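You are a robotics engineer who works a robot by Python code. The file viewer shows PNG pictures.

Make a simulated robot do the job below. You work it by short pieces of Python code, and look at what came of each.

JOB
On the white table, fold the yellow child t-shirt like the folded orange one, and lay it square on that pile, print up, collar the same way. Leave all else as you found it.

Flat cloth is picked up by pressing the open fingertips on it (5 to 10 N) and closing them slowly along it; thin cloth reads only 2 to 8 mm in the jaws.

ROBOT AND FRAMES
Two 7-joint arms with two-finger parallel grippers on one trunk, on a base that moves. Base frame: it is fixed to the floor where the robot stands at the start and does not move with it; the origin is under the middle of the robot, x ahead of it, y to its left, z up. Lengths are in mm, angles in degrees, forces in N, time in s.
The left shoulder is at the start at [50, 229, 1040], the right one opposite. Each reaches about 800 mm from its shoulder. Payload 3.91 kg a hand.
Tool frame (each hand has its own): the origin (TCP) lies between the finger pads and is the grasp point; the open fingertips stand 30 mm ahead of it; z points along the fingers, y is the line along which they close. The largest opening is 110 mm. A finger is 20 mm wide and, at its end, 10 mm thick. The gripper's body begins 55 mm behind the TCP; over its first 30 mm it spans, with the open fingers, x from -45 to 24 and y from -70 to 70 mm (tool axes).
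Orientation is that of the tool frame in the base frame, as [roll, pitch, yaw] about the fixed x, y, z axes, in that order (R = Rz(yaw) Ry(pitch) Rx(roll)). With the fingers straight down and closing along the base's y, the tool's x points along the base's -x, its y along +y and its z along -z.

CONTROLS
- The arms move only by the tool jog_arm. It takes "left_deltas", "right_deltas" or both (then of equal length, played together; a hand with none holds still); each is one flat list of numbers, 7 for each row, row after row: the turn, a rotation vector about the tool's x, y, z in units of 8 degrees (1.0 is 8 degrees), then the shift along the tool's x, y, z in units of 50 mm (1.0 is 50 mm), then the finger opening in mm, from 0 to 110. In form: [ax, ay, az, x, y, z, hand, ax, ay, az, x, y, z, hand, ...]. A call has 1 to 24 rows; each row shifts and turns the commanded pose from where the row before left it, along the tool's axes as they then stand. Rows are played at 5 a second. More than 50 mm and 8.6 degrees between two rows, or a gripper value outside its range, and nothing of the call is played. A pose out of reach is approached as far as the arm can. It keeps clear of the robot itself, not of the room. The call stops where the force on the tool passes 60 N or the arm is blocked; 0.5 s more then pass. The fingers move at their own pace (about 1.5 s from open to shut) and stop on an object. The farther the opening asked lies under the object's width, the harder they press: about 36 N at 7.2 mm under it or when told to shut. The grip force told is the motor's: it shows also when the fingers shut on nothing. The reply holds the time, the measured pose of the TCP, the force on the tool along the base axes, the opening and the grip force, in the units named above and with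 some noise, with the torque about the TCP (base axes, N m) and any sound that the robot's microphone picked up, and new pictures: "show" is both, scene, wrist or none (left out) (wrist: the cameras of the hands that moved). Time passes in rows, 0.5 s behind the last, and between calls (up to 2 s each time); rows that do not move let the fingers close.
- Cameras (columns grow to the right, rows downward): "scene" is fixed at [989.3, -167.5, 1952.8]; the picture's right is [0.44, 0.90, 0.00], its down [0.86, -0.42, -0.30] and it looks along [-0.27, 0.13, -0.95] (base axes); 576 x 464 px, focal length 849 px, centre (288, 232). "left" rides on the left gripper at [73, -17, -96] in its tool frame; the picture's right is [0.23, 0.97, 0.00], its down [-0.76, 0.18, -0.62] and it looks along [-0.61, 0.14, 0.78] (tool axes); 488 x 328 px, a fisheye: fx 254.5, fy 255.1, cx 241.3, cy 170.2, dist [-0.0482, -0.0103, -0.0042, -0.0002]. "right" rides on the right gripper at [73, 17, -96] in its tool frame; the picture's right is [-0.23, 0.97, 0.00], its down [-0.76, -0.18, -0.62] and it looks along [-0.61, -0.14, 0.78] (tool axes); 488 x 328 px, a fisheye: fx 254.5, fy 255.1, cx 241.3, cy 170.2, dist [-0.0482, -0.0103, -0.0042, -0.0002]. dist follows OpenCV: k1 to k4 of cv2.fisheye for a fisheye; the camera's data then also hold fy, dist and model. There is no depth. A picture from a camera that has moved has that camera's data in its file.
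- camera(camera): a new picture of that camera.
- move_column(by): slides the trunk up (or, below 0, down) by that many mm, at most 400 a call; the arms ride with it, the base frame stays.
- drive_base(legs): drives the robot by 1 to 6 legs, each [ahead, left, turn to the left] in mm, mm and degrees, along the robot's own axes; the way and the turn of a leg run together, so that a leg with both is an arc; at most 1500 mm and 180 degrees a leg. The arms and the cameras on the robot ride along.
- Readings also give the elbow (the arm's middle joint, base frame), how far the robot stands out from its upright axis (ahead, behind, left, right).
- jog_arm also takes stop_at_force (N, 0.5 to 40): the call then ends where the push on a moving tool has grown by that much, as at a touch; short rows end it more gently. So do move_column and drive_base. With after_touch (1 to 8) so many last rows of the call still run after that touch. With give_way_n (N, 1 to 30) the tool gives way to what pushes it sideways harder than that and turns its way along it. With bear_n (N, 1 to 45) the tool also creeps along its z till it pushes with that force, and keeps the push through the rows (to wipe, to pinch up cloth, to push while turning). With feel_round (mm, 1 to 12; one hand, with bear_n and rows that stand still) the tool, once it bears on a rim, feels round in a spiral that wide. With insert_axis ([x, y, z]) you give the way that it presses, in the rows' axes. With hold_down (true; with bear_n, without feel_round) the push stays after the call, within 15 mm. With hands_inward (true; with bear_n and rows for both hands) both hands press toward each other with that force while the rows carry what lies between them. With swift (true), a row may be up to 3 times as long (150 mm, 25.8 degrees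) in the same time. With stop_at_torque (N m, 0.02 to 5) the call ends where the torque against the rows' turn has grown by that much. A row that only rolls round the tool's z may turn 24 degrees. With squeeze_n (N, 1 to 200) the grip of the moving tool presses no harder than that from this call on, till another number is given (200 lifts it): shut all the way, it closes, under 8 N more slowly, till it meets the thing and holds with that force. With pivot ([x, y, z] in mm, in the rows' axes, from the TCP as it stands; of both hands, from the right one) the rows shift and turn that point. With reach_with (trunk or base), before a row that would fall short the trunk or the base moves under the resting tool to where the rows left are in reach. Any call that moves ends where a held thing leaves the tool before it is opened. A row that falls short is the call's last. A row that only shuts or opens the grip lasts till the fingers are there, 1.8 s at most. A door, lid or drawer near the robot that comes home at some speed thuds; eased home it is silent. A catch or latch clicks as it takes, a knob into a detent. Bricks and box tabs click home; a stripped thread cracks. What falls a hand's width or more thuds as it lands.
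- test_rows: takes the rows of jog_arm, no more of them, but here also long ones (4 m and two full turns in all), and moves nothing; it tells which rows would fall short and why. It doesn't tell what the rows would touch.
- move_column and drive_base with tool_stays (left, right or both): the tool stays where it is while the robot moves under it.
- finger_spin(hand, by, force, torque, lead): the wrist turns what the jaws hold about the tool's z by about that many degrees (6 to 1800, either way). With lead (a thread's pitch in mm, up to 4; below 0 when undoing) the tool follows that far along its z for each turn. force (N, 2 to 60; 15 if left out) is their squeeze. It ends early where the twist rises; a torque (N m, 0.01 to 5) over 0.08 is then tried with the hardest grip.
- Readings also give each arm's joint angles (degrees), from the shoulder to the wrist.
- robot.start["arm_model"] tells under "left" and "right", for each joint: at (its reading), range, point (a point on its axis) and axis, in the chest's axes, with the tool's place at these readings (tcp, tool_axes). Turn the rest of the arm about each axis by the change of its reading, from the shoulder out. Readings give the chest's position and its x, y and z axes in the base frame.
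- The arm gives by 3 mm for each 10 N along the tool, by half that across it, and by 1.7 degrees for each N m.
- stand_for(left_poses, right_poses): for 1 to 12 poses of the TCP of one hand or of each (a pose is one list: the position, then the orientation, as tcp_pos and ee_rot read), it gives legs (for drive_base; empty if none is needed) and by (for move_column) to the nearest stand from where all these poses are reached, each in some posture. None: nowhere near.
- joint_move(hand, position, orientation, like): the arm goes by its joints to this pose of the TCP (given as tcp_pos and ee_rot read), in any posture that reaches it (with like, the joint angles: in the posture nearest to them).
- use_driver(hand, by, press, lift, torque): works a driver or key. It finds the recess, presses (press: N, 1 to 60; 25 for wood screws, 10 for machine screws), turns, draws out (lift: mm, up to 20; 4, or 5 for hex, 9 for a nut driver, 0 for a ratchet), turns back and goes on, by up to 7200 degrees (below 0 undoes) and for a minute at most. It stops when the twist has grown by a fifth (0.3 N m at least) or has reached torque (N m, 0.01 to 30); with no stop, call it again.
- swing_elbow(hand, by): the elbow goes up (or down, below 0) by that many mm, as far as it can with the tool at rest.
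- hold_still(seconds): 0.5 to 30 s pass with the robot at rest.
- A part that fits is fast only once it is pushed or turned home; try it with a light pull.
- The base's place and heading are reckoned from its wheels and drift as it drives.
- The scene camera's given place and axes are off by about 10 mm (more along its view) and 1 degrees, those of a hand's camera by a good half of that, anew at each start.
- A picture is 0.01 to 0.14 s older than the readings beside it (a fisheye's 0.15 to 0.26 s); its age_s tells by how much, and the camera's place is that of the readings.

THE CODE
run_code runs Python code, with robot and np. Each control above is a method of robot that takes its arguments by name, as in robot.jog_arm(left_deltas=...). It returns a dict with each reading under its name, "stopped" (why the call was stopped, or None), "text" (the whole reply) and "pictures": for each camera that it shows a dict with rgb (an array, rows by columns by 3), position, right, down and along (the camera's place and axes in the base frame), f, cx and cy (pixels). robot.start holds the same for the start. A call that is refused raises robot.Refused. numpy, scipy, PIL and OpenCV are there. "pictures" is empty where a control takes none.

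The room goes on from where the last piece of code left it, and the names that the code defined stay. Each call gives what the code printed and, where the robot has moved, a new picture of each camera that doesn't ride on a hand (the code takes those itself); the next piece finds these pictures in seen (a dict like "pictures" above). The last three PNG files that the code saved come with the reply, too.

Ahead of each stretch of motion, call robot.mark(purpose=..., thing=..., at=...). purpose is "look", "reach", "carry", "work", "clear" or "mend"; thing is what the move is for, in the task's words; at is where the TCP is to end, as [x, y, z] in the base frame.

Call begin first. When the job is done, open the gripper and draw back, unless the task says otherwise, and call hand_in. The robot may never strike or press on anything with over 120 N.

Request:
begin()

```text
The code runs in /workdir/runs/start0.
clock: 0.0
left_tcp_pos: [505.6, 109.9, 983.8]
left_ee_rot: [-179.7, -0.2, -179.8]
left_contact_force: [0.0, 0.0, 0.0]
left_torque: [0.0, 0.0, 0.0]
left_width: 109.9
left_gripper_force: 0.1
left_joint angles: [107.1, 25.8, -91.1, 81.0, 104.6, -98.4, 56.4]
left_elbow: [325.2, 346.1, 1124.0]
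right_tcp_pos: [360.7, -202.8, 994.0]
right_ee_rot: [-179.8, 0.2, -179.7]
right_contact_force: [0.0, 0.0, 0.0]
right_torque: [0.0, 0.0, 0.0]
right_width: 109.9
right_gripper_force: 0.1
right_joint angles: [117.4, 53.7, -93.0, 119.3, -66.6, 98.6, -113.3]
right_elbow: [227.9, -467.0, 1131.0]
trunk travel left (down, up): [-260.0, 243.0]
robot x, y, heading: [1.6, 1.2, 0.1]
stands out: [550.0, 300.0, 410.0, 520.0]
chest position: [0.0, -0.1, 1040.4]
chest axes: [[1.0, 0.0, 0.0], [0.0, 1.0, 0.0], [0.0, 0.0, 1.0]]
at 0 s; pictures: scene
```

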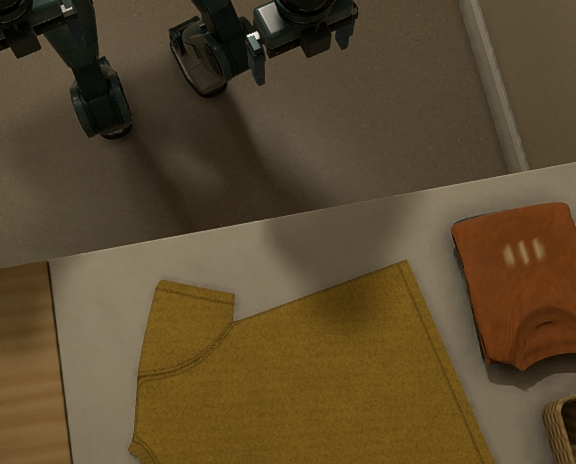

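```python
import numpy as np, cv2
from PIL import Image
print(robot.start.keys())
for k,v in robot.start.items():
    if k not in('pictures',): print(k,v)
P={}
for c in ['scene','left','right']:
    r=robot.camera(camera=c)
    p=r['pictures'][c]; P[c]=p
    print(c,{k:v for k,v in p.items() if k!='rgb'})
    Image.fromarray(p['rgb']).resize((p['rgb'].shape[1]*2,p['rgb'].shape[0]*2),Image.LANCZOS).save(f'{c}0.png')
```

```text
dict_keys(['stopped', 'text', 'clock', 'left_tcp_pos', 'left_ee_rot', 'left_contact_force', 'left_torque', 'left_width', 'left_gripper_force', 'left_joint angles', 'left_elbow', 'right_tcp_pos', 'right_ee_rot', 'right_contact_force', 'right_torque', 'right_width', 'right_gripper_force', 'right_joint angles', 'right_elbow', 'trunk travel left (down, up)', 'robot x, y, heading', 'stands out', 'chest position', 'chest axes', 'pictures', 'arm_model'])
stopped None
text clock: 0.0
left_tcp_pos: [505.6, 109.9, 983.8]
left_ee_rot: [-179.7, -0.2, -179.8]
left_contact_force: [0.0, 0.0, 0.0]
left_torque: [0.0, 0.0, 0.0]
left_width: 109.9
left_gripper_force: 0.1
left_joint angles: [107.1, 25.8, -91.1, 81.0, 104.6, -98.4, 56.4]
left_elbow: [325.2, 346.1, 1124.0]
right_tcp_pos: [360.7, -202.8, 994.0]
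right_ee_rot: [-179.8, 0.2, -179.7]
right_contact_force: [0.0, 0.0, 0.0]
right_torque: [0.0, 0.0, 0.0]
right_width: 109.9
right_gripper_force: 0.1
right_joint angles: [117.4, 53.7, -93.0, 119.3, -66.6, 98.6, -113.3]
right_elbow: [227.9, -467.0, 1131.0]
trunk travel left (down, up): [-260.0, 243.0]
robot x, y, heading: [1.6, 1.2, 0.1]
stands out: [550.0, 300.0, 410.0, 520.0]
chest position: [0.0, -0.1, 1040.4]
chest axes: [[1.0, 0.0, 0.0], [0.0, 1.0, 0.0], [0.0, 0.0, 1.0]]
clock 0.0
left_tcp_pos [505.6, 109.9, 983.8]
left_ee_rot [-179.7, -0.2, -179.8]
left_contact_force [0.0, 0.0, 0.0]
left_torque [0.0, 0.0, 0.0]
left_width 109.9
left_gripper_force 0.1
left_joint angles [107.1, 25.8, -91.1, 81.0, 104.6, -98.4, 56.4]
left_elbow [325.2, 346.1, 1124.0]
right_tcp_pos [360.7, -202.8, 994.0]
right_ee_rot [-179.8, 0.2, -179.7]
right_contact_force [0.0, 0.0, 0.0]
right_torque [0.0, 0.0, 0.0]
right_width 109.9
right_gripper_force 0.1
right_joint angles [117.4, 53.7, -93.0, 119.3, -66.6, 98.6, -113.3]
right_elbow [227.9, -467.0, 1131.0]
trunk travel left (down, up) [-260.0, 243.0]
robot x, y, heading [1.6, 1.2, 0.1]
stands out [550.0, 300.0, 410.0, 520.0]
chest position [0.0, -0.1, 1040.4]
chest axes [[1.0, 0.0, 0.0], [0.0, 1.0, 0.0], [0.0, 0.0, 1.0]]
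arm_model {'left': {'at': [107.06, 25.81, -91.12, 81.05, 104.6, -98.42, 56.37], 'range': [[-66.0, 170.0], [-23.0, 147.0], [-147.0, 147.0], [2.0, 144.0], [-164.0, 164.0], [-115.0, 115.0], [-172.0, 172.0]], 'point': [[50.0, 164.6, 0.0], [50.0, 229.0, 0.0], [130.0, 269.5, 24.6], [325.2, 346.0, 84.1], [393.8, 278.5, 103.2], [506.1, 111.0, 133.6], [505.9, 110.7, 78.6]], 'axis': [[0.0, -1.0, 0.0], [-0.2934, 0.0, 0.956], [-0.8606, -0.4354, -0.2641], [0.2852, 0.0176, -0.9583], [-0.5507, 0.8213, -0.1489], [-0.831, -0.5562, 0.0054], [0.0031, 0.0051, 1.0]], 'slides': [False, False, False, False, False, False, False], 'tcp': [505.5, 110.0, -56.4], 'tool_axes': [[-1.0, -0.0029, 0.0031], [-0.0029, 1.0, -0.0051], [-0.0031, -0.0051, -1.0]]}, 'right': {'at': [117.43, 53.69, -93.02, 119.33, -66.64, 98.63, -113.35], 'range': [[-66.0, 170.0], [-23.0, 147.0], [-147.0, 147.0], [2.0, 144.0], [-164.0, 164.0], [-115.0, 115.0], [-172.0, 172.0]], 'point': [[50.0, -164.6, 0.0], [50.0, -229.0, 0.0], [98.9, -303.9, 25.4], [227.7, -467.0, 91.0], [281.2, -387.8, 113.2], [360.0, -202.1, 143.6], [360.2, -202.3, 88.6]], 'axis': [[0.0, -1.0, 0.0], [0.4606, 0.0, -0.8876], [0.5256, -0.8058, 0.2728], [-0.4223, 0.0312, 0.9059], [0.3864, 0.9103, 0.1487], [-0.9202, 0.3913, -0.0047], [0.0038, -0.0031, -1.0]], 'slides': [False, False, False, False, False, False, False], 'tcp': [360.7, -202.7, -46.4], 'tool_axes': [[-1.0, -0.0054, -0.0038], [-0.0053, 1.0, -0.0031], [0.0038, -0.0031, -1.0]]}}
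scene {'position': array([ 989.3, -167.5, 1952.8]), 'right': array([0.4367, 0.8996, 0.    ]), 'down': array([ 0.8589, -0.4169, -0.2975]), 'along': array([-0.2676,  0.1299, -0.9547]), 'f': 848.6, 'cx': 288.0, 'cy': 232.0, 'age_s': 0.037}
left {'position': array([ 433.8,   93.5, 1080.6]), 'right': array([-0.2298,  0.9733, -0.0043]), 'down': array([0.763 , 0.1829, 0.6199]), 'along': array([ 0.6042,  0.1392, -0.7847]), 'f': 254.5, 'cx': 241.3, 'cy': 170.2, 'fy': 255.1, 'dist': array([-0.0482, -0.0103, -0.0042, -0.0002]), 'model': 'fisheye', 'age_s': 0.231}
right {'position': array([ 288. , -185.9, 1090.1]), 'right': array([ 0.2223,  0.9749, -0.0022]), 'down': array([ 0.7603, -0.1718,  0.6265]), 'along': array([ 0.6104, -0.1409, -0.7794]), 'f': 254.5, 'cx': 241.3, 'cy': 170.2, 'fy': 255.1, 'dist': array([-0.0482, -0.0103, -0.0042, -0.0002]), 'model': 'fisheye', 'age_s': 0.217}
at 0 s; pictures: scene0.png, left0.png, right0.png
```

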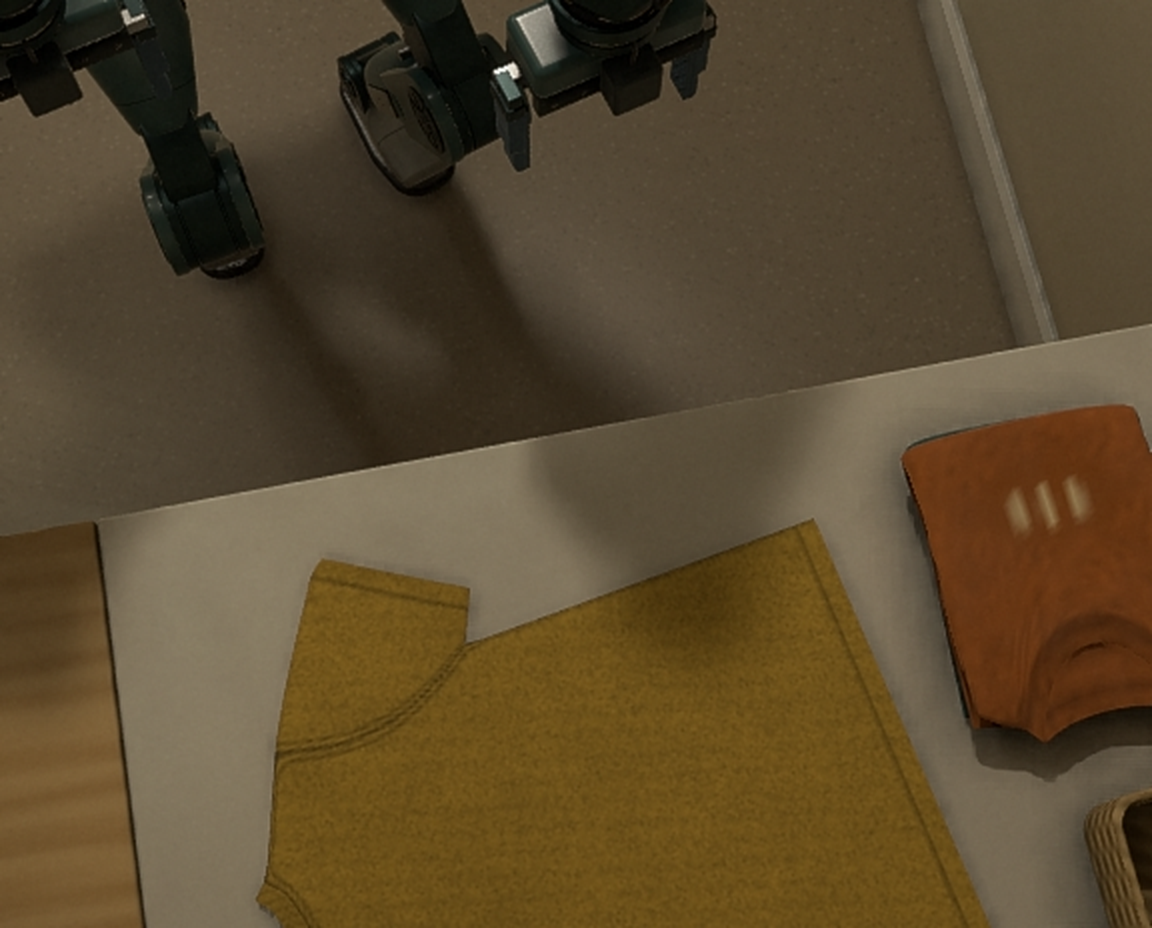

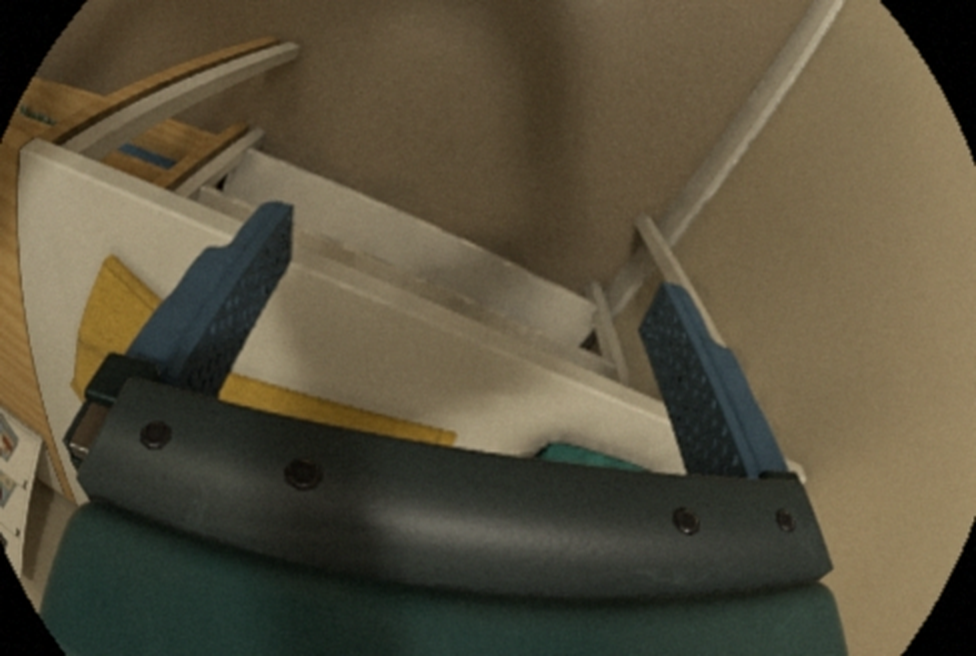

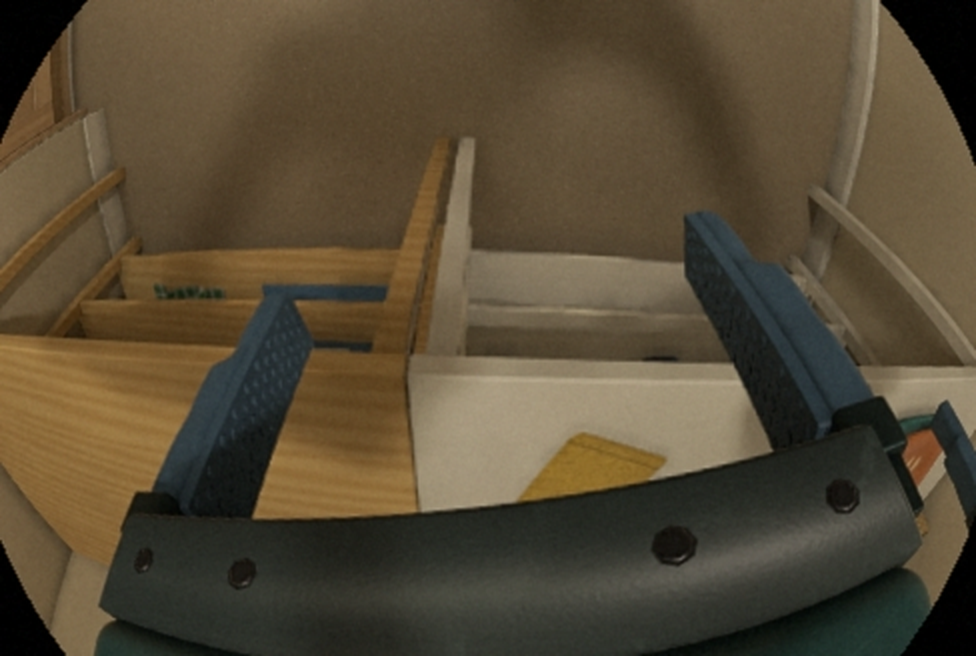

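```python
def ray(p,u,v):
    if p.get('model')=='fisheye':
        K=np.array([[p['f'],0,p['cx']],[0,p['fy'],p['cy']],[0,0,1.]])
        x=(u-p['cx'])/p['f']; y=(v-p['cy'])/p['fy']; td=np.hypot(x,y); k=p['dist']; t=td
        for i in range(30):
            f=t*(1+k[0]*t**2+k[1]*t**4+k[2]*t**6+k[3]*t**8)-td
            t-=f/(1+3*k[0]*t**2+5*k[1]*t**4+7*k[2]*t**6+9*k[3]*t**8)
        s=np.sin(t)/max(td,1e-9)
        d=p['right']*x*s+p['down']*y*s+p['along']*np.cos(t)
    else:
        d=p['right']*(u-p['cx'])/p['f']+p['down']*(v-p['cy'])/p['f']+p['along']
    return np.array(p['position'],float), d/np.linalg.norm(d)
def onz(p,u,v,z):
    o,d=ray(p,u,v); return o+d*(z-o[2])/d[2]
def proj(p,X):
    X=np.asarray(X,float)-p['position']
    x=X@p['right']; y=X@p['down']; z=X@p['along']
    if p.get('model')=='fisheye':
        r=np.hypot(x,y); t=np.arctan2(r,z); k=p['dist']
        td=t*(1+k[0]*t**2+k[1]*t**4+k[2]*t**6+k[3]*t**8)
        td=np.where(t>1.45,9,td)
        s=td/np.maximum(r,1e-9)
        return np.stack([p['cx']+p['f']*x*s,p['cy']+p['fy']*y*s],-1)
    return np.stack([p['cx']+p['f']*x/z,p['cy']+p['f']*y/z],-1)
def tri(obs):
    A=np.zeros((3,3));b=np.zeros(3)
    rs=[ray(*o) for o in obs]
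    for o,d in rs:
        M=np.eye(3)-np.outer(d,d);A+=M;b+=M@o
    X=np.linalg.solve(A,b)
    return X,[round(float(np.linalg.norm(np.cross(X-o,d))),1) for o,d in rs]
print('table corner',tri([(P['scene'],49,260),(P['left'],17,70),(P['right'],205,180)]))
print('sleeve top',tri([(P['scene'],161,279.5),(P['left'],56,128),(P['right'],290.5,216.5)]))
print('sleeve low',tri([(P['scene'],235,294),(P['right'],333,229.5)]))
print('hem',tri([(P['scene'],407,260),(P['left'],228.5,216.5)]))
```

```text
table corner (array([ 550.32084013, -321.87025681,  756.06871713]), [18.1, 9.3, 10.8])
sleeve top (array([ 650.31048691, -185.68362998,  783.00587016]), [16.1, 8.0, 10.2])
sleeve low (array([ 711.512938  , -104.73650144,  792.90201418]), [11.5, 11.5])
hem (array([772.44068752, 138.56483066, 777.48820573]), [10.5, 10.5])
at 0 s; pictures: none, as the robot has not moved
```

```python
from PIL import ImageDraw
def topview(p,z,xr=(400,1300),yr=(-500,600),s=1.0,grid=100,name=None,gain=1.0):
    # image: up = +x, left = +y
    xs=np.arange(xr[1],xr[0],-1/s); ys=np.arange(yr[1],yr[0],-1/s)
    X,Y=np.meshgrid(xs,ys,indexing='ij')
    uv=proj(p,np.stack([X,Y,np.full_like(X,z)],-1)).astype(np.float32)
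    im=cv2.remap(p['rgb'],uv[...,0],uv[...,1],cv2.INTER_CUBIC)
    im=np.clip(im.astype(float)*gain,0,255).astype(np.uint8)
    I=Image.fromarray(im)
    if grid:
        d=ImageDraw.Draw(I)
        for x in range(int(np.ceil(xr[0]/grid)*grid),int(xr[1]),grid):
            r=(xr[1]-x)*s; d.line([(0,r),(I.width,r)],fill=(0,255,255),width=1); d.text((2,r+1),str(x),fill=(255,255,255))
        for y in range(int(np.ceil(yr[0]/grid)*grid),int(yr[1]),grid):
            c=(yr[1]-y)*s; d.line([(c,0),(c,I.height)],fill=(0,255,255),width=1); d.text((c+2,2),str(y),fill=(255,255,255))
    if name: I.save(name)
    return I
topview(P['scene'],770,name='top.png',gain=1.5)
for n,(u,v) in dict(corner=(49,260),edgeR=(575,163),slA=(161,279.5),slB=(235,294),pit=(233,322),hem=(407,260),sh=(138,377),neck=(129,450),hem2=(493,463),o1=(451,230),o2=(567,203),o3=(487,363),basket=(545,402)).items():
    print(n,onz(P['scene'],u,v,770).round())
```

```text
corner [ 545. -336.  770.]
edgeR [748. 427. 770.]
slA [ 642. -202.  770.]
slB [ 708. -115.  770.]
pit [ 744. -135.  770.]
hem [771. 130. 770.]
sh [ 756. -286.  770.]
neck [ 842. -335.  770.]
hem2 [1071.   99.  770.]
o1 [759. 209. 770.]
o2 [797. 383. 770.]
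o3 [951. 159. 770.]
basket [1032.  204.  770.]
at 0 s; pictures: top.png
```

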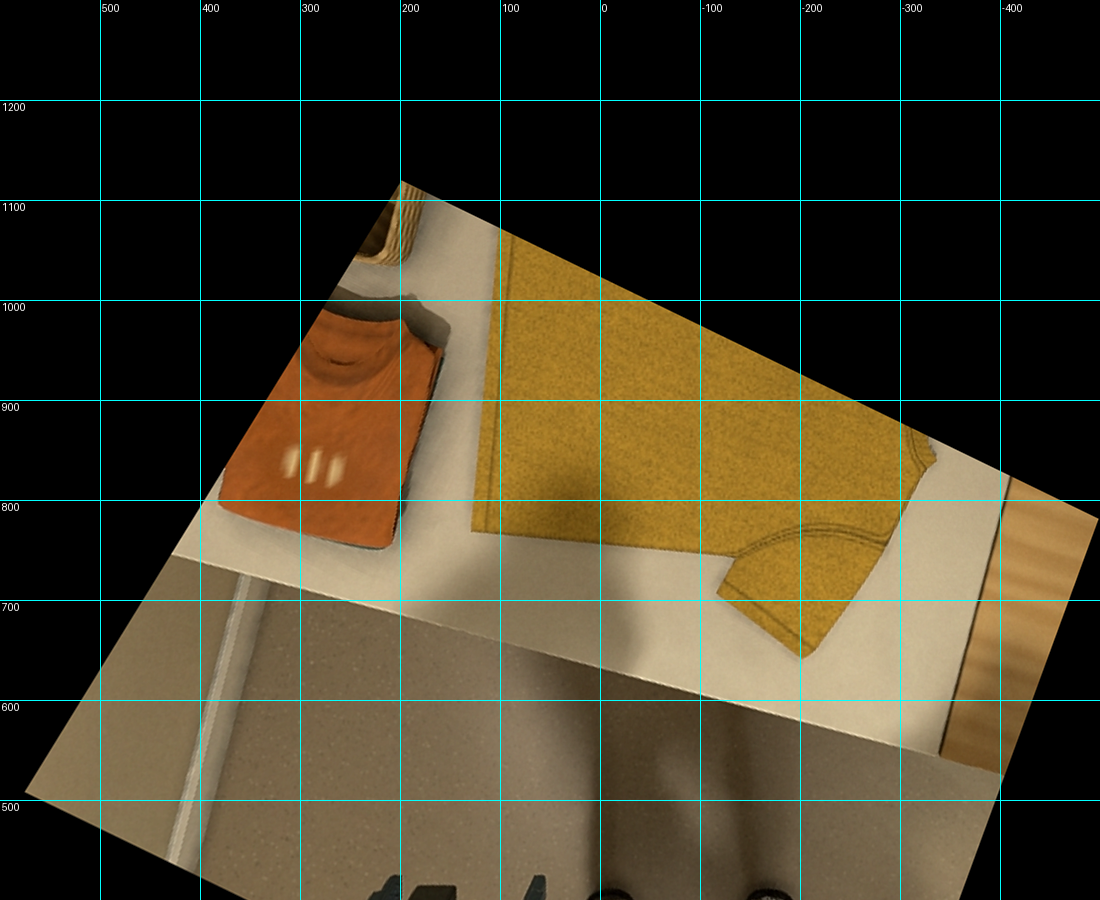

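```python
for z in (0,50,100):
    print(z,[onz(P['scene'],u,v,z).round() for u,v in [(118,139),(212,97),(90,137),(172,30)]])
print('skirting',[onz(P['scene'],u,v,0).round() for u,v in [(459,0),(507,170)]])
print('legs floor right cam',[onz(P['right'],u/2,v/2,0).round() for u,v in [(466,138),(442,140),(812,187),(120,170)]])
print('legs floor left cam',[onz(P['left'],u/2,v/2,0).round() for u,v in [(297,50),(640,218),(262,132),(595,283)]])
for z in (0,100,150,200,300,400):
    print('shelf front',z,onz(P['right'],470/2,250/2,z).round(),onz(P['left'],250/2,148/2,z).round(),onz(P['right'],680/2,262/2,z).round(),onz(P['left'],590/2,300/2,z).round())
def crop(p,box,s,name,gain=1.0):
    im=np.clip(p['rgb'].astype(float)*gain,0,255).astype(np.uint8)
    I=Image.fromarray(im).crop(box); I=I.resize((int(I.width*s),int(I.height*s)),Image.BICUBIC); I.save(name); return I
crop(P['right'],(180,50,488,280),4,'a.png',1.5)
crop(P['left'],(0,0,420,260),3,'b.png',1.5)
crop(P['scene'],(430,180,576,464),4,'c.png',1.5)
```

```text
0 [array([  38., -177.,    0.]), array([35., 81.,  0.]), array([   2., -238.,    0.]), array([-186.,   67.,    0.])]
50 [array([  62., -177.,   50.]), array([60., 75., 50.]), array([  28., -236.,   50.]), array([-155.,   61.,   50.])]
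100 [array([  87., -177.,  100.]), array([ 84.,  69., 100.]), array([  53., -235.,  100.]), array([-125.,   55.,  100.])]
skirting [array([ 63., 783.,  -0.]), array([534., 654.,   0.])]
legs floor right cam [array([ 582., -293.,    0.]), array([ 574., -345.,    0.]), array([825., 588.,   0.]), array([  340., -1219.,     0.])]
legs floor left cam [array([ 587., -285.,    0.]), array([816., 566.,   0.]), array([ 791., -348.,    0.]), array([1019.,  520.,    0.])]
shelf front 0 [ 861. -350.    0.] [ 835. -377.    0.] [1000.  176.    0.] [1071.  525.    0.]
shelf front 100 [ 808. -335.  100.] [ 798. -333.  100.] [935. 143. 100.] [1012.  485.  100.]
shelf front 150 [ 782. -328.  150.] [ 779. -312.  150.] [902. 126. 150.] [983. 465. 150.]
shelf front 200 [ 756. -320.  200.] [ 761. -290.  200.] [870. 109. 200.] [953. 445. 200.]
shelf front 300 [ 703. -305.  300.] [ 723. -246.  300.] [804.  76. 300.] [894. 405. 300.]
shelf front 400 [ 651. -290.  400.] [ 686. -203.  400.] [739.  43. 400.] [835. 365. 400.]
at 0 s; pictures: a.png, b.png, c.png
```

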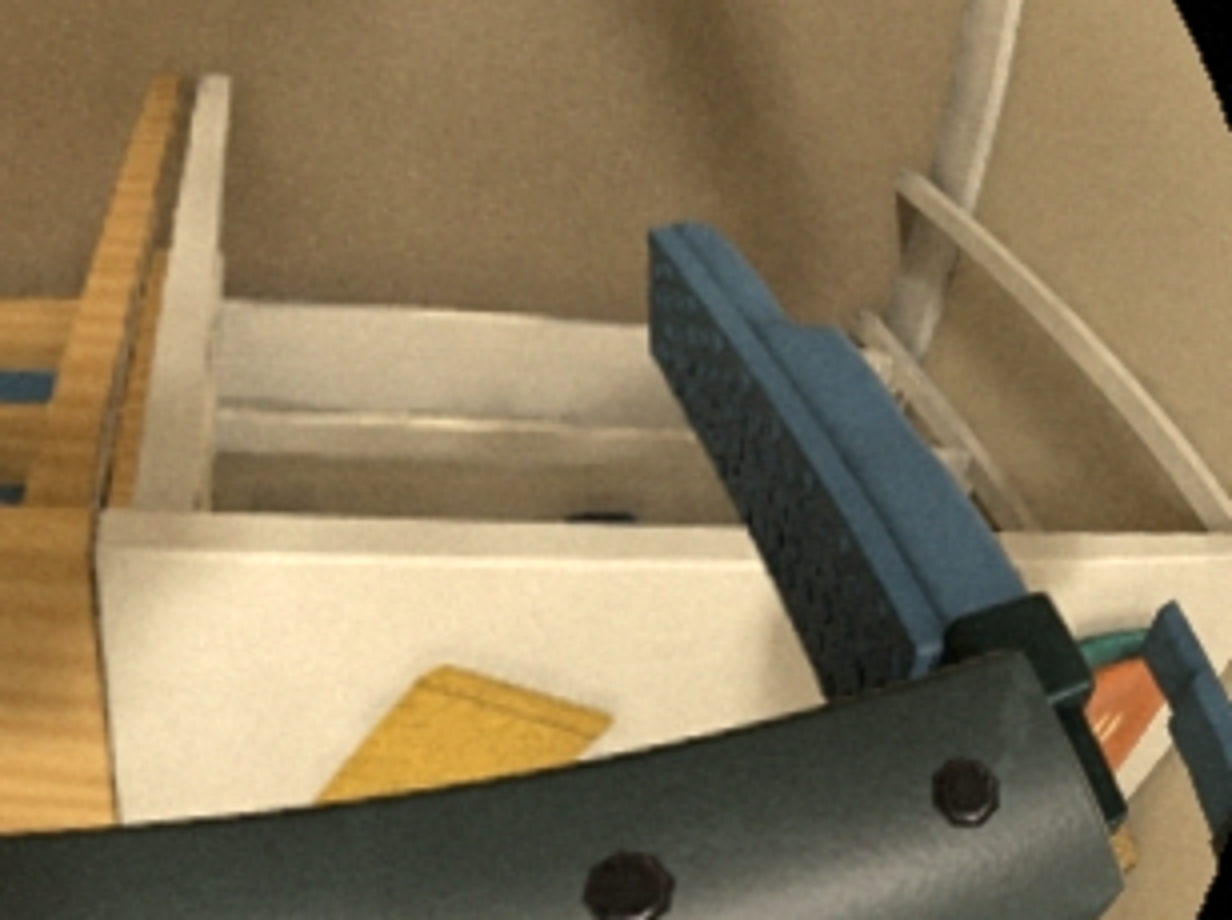

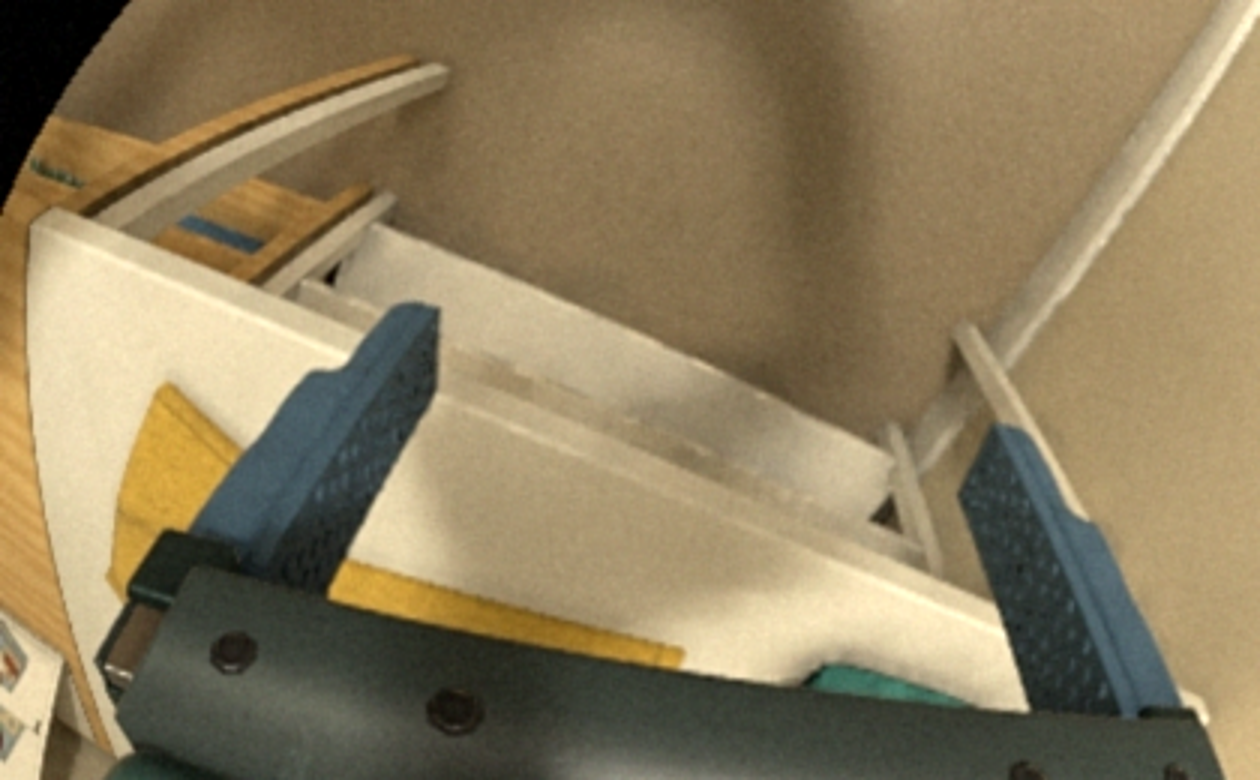

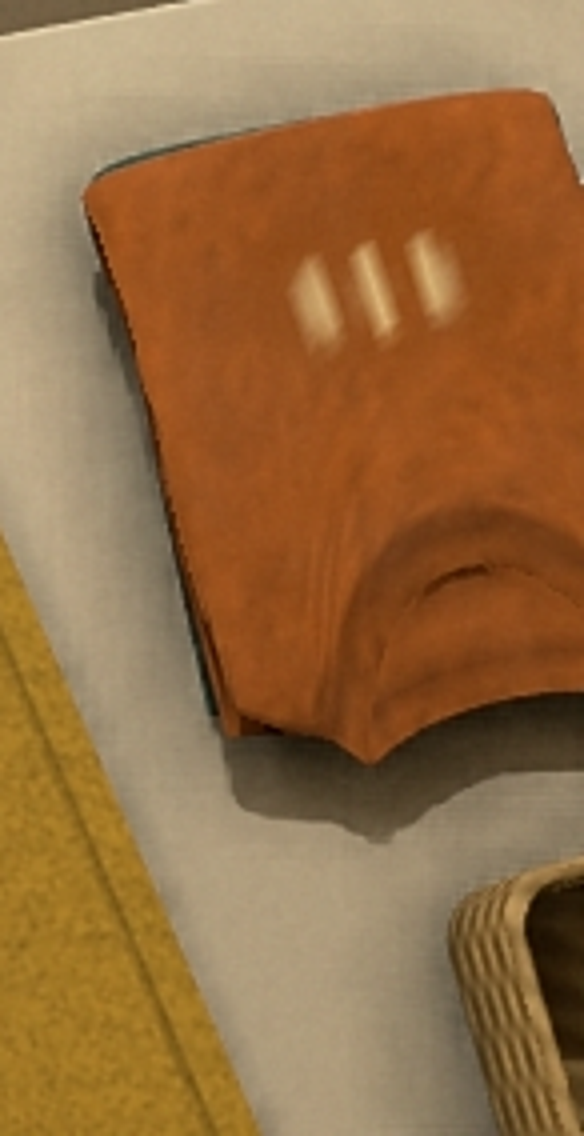

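```python
from scipy.spatial.transform import Rotation as Rot
def Rof(e): return Rot.from_euler('xyz',e,degrees=True).as_matrix()
S=dict(robot.start)
def upd(r):
    for k,v in r.items():
        if k not in('pictures','text'): S[k]=v
    return r
def pose(h): return np.array(S[h+'_tcp_pos'],float),Rof(S[h+'_ee_rot'])
p,R=pose('left')
print('left tips proj',[proj(P['scene'],p+R@np.array([0,s*60,30])).round(1) for s in(-1,1)])
crop(P['scene'],(230,0,380,100),7,'a.png',2)
S0=dict(S)
robot.mark(purpose='reach',thing='yellow child t-shirt',at=[888,40,984])
r=upd(robot.drive_base(legs=[[383,28,-8]]))
print(r['text'])
def snap(tag,cams=('scene','left','right'),save=True,s=2,gain=1.3):
    out={}
    for c in cams:
        r=robot.camera(camera=c); p=r['pictures'][c]; out[c]=p
        if save: crop(p,(0,0,p['rgb'].shape[1],p['rgb'].shape[0]),s,f'{c}_{tag}.png',gain)
    ALL[tag]=(out,dict(S))
    return out
ALL={'0':(P,S0)}
P1=snap('1')
```

```text
left tips proj [array([276. ,  72.5]), array([357.3,  37. ])]
clock: 2.6
left_tcp_pos: [893.7, 41.2, 984.0]
left_ee_rot: [-179.7, -0.2, 172.1]
left_contact_force: [0.0, -0.1, 0.1]
left_torque: [0.01, 0.0, 0.0]
left_width: 109.9
left_gripper_force: 0.1
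left_joint angles: [107.1, 25.8, -91.1, 81.1, 104.6, -98.4, 56.4]
left_elbow: [748.0, 300.2, 1124.2]
right_tcp_pos: [707.0, -248.1, 993.8]
right_ee_rot: [-179.8, 0.2, 172.3]
right_contact_force: [0.2, -0.3, 0.0]
right_torque: [0.04, 0.02, 0.0]
right_width: 109.9
right_gripper_force: 0.1
right_joint angles: [117.4, 53.7, -93.0, 119.3, -66.6, 98.6, -113.3]
right_elbow: [538.1, -491.0, 1130.9]
trunk travel left (down, up): [-260.0, 243.0]
robot x, y, heading: [377.7, 3.8, -8.1]
stands out: [550.0, 300.0, 410.0, 520.0]
chest position: [378.0, 3.3, 1040.4]
chest axes: [[0.9902, -0.1399, -0.0002], [0.1399, 0.9902, 0.0001], [0.0002, -0.0001, 1.0]]
at 3 s; pictures: scene, scene_1.png, left_1.png, right_1.png
```

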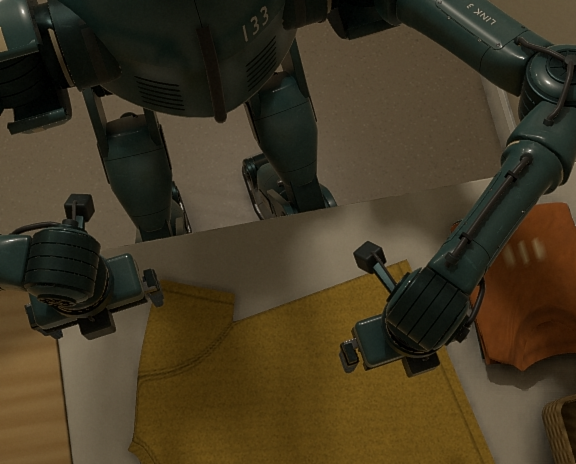

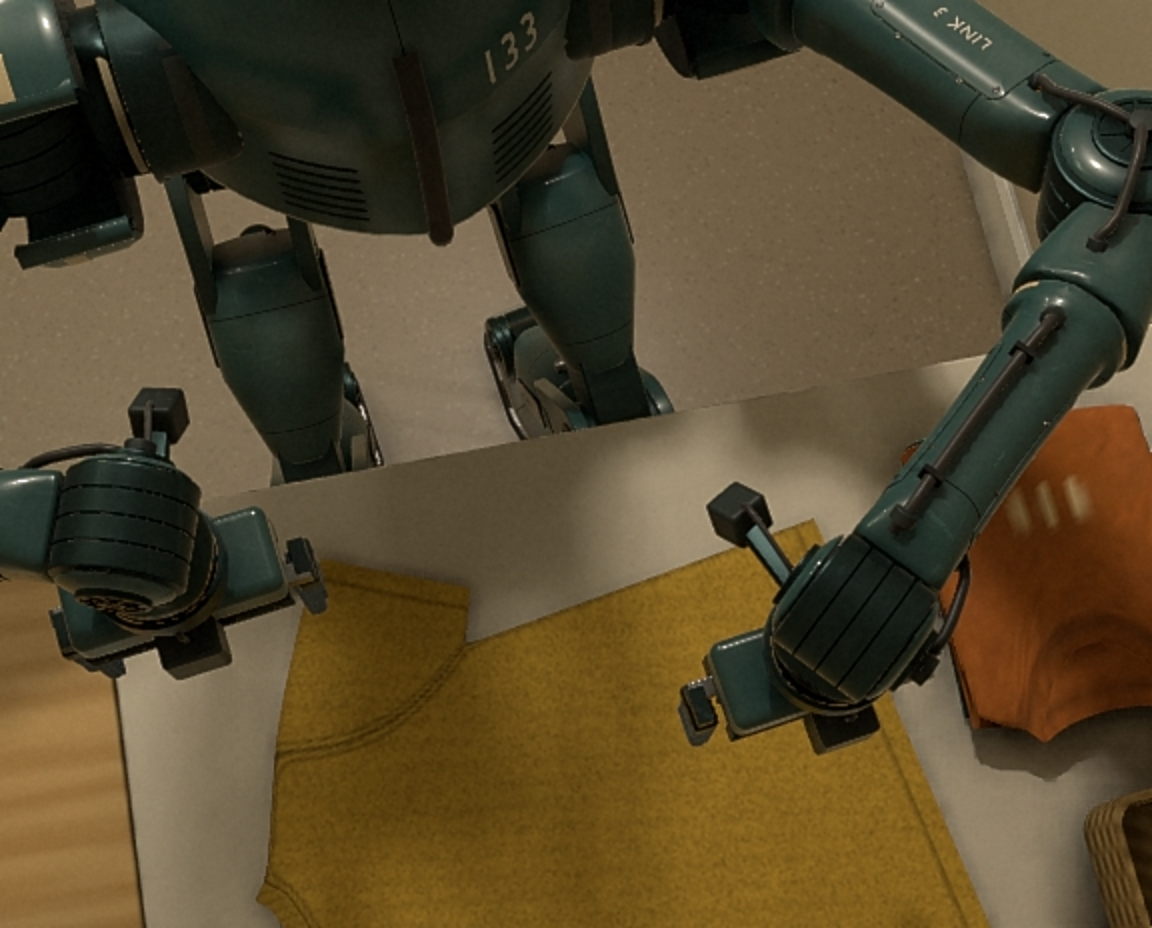

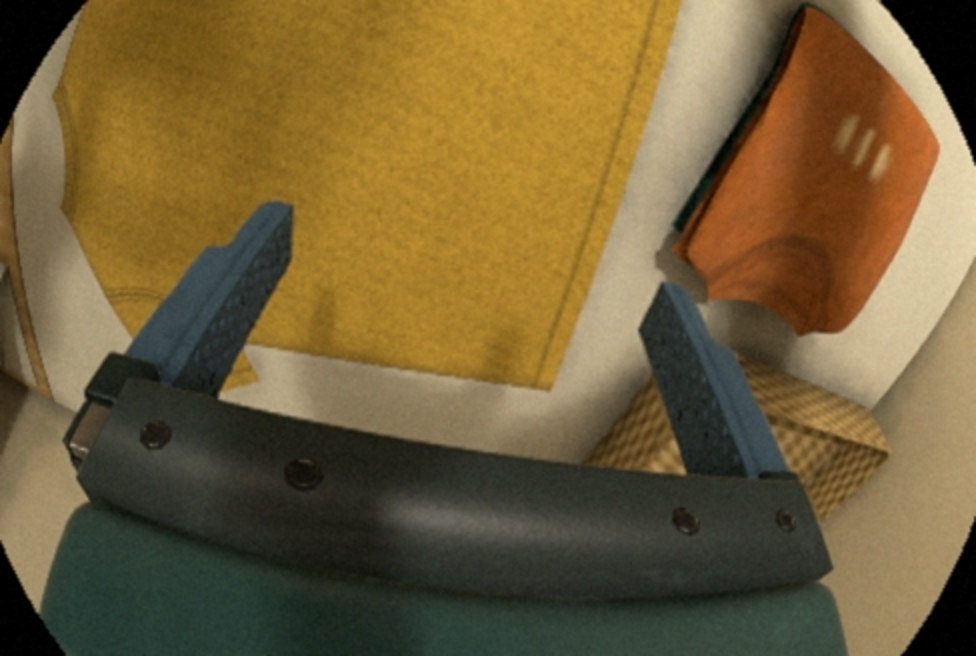

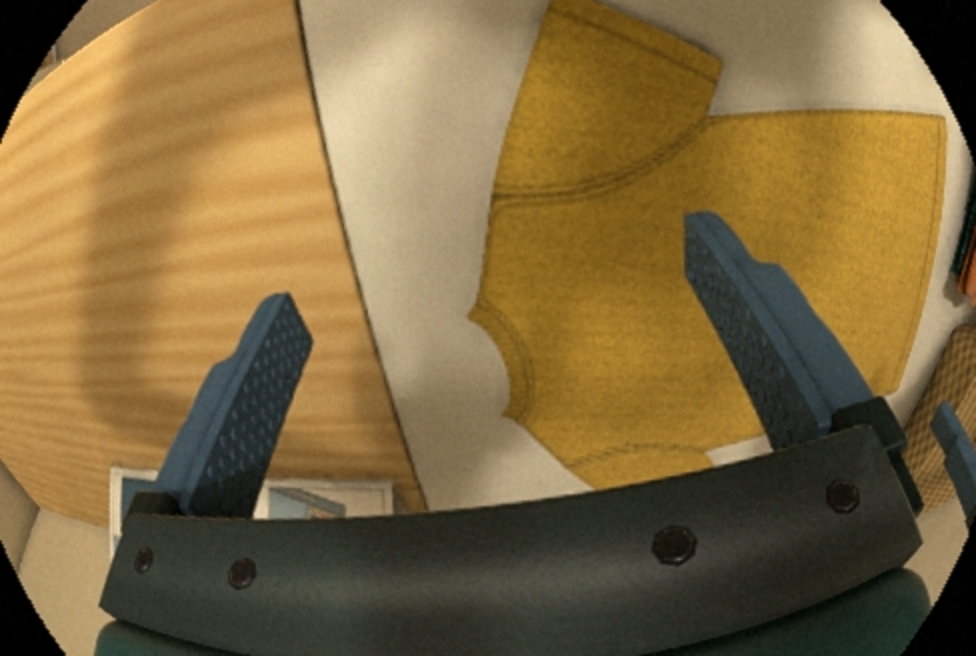

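```python
def gridcrop(p,box,s,name,gain=1.4,step=20,marks=None):
    im=np.clip(p['rgb'].astype(float)*gain,0,255).astype(np.uint8)
    I=Image.fromarray(im).crop(box); I=I.resize((int(I.width*s),int(I.height*s)),Image.BICUBIC)
    d=ImageDraw.Draw(I)
    for u in range((box[0]//step+1)*step,box[2],step):
        c=(u-box[0]+.5)*s; d.line([(c,0),(c,8)],fill=(0,255,255)); d.text((c+2,8),str(u),fill=(0,255,255))
    for v in range((box[1]//step+1)*step,box[3],step):
        c=(v-box[1]+.5)*s; d.line([(0,c),(8,c)],fill=(0,255,255)); d.text((10,c-4),str(v),fill=(0,255,255))
    if marks is not None:
        for u,v in marks:
            c=((u-box[0]+.5)*s,(v-box[1]+.5)*s); d.ellipse([c[0]-2,c[1]-2,c[0]+2,c[1]+2],outline=(255,0,0))
    if name: I.save(name)
    return I
gridcrop(P1['left'],(0,0,488,244),3,'a.png',1.2)
gridcrop(P1['right'],(130,0,488,270),4,'b.png',1.2)
gridcrop(P1['scene'],(0,180,576,464),2.5,'c.png',1.8)
```

```text
at 3 s; pictures: a.png, b.png, c.png
```

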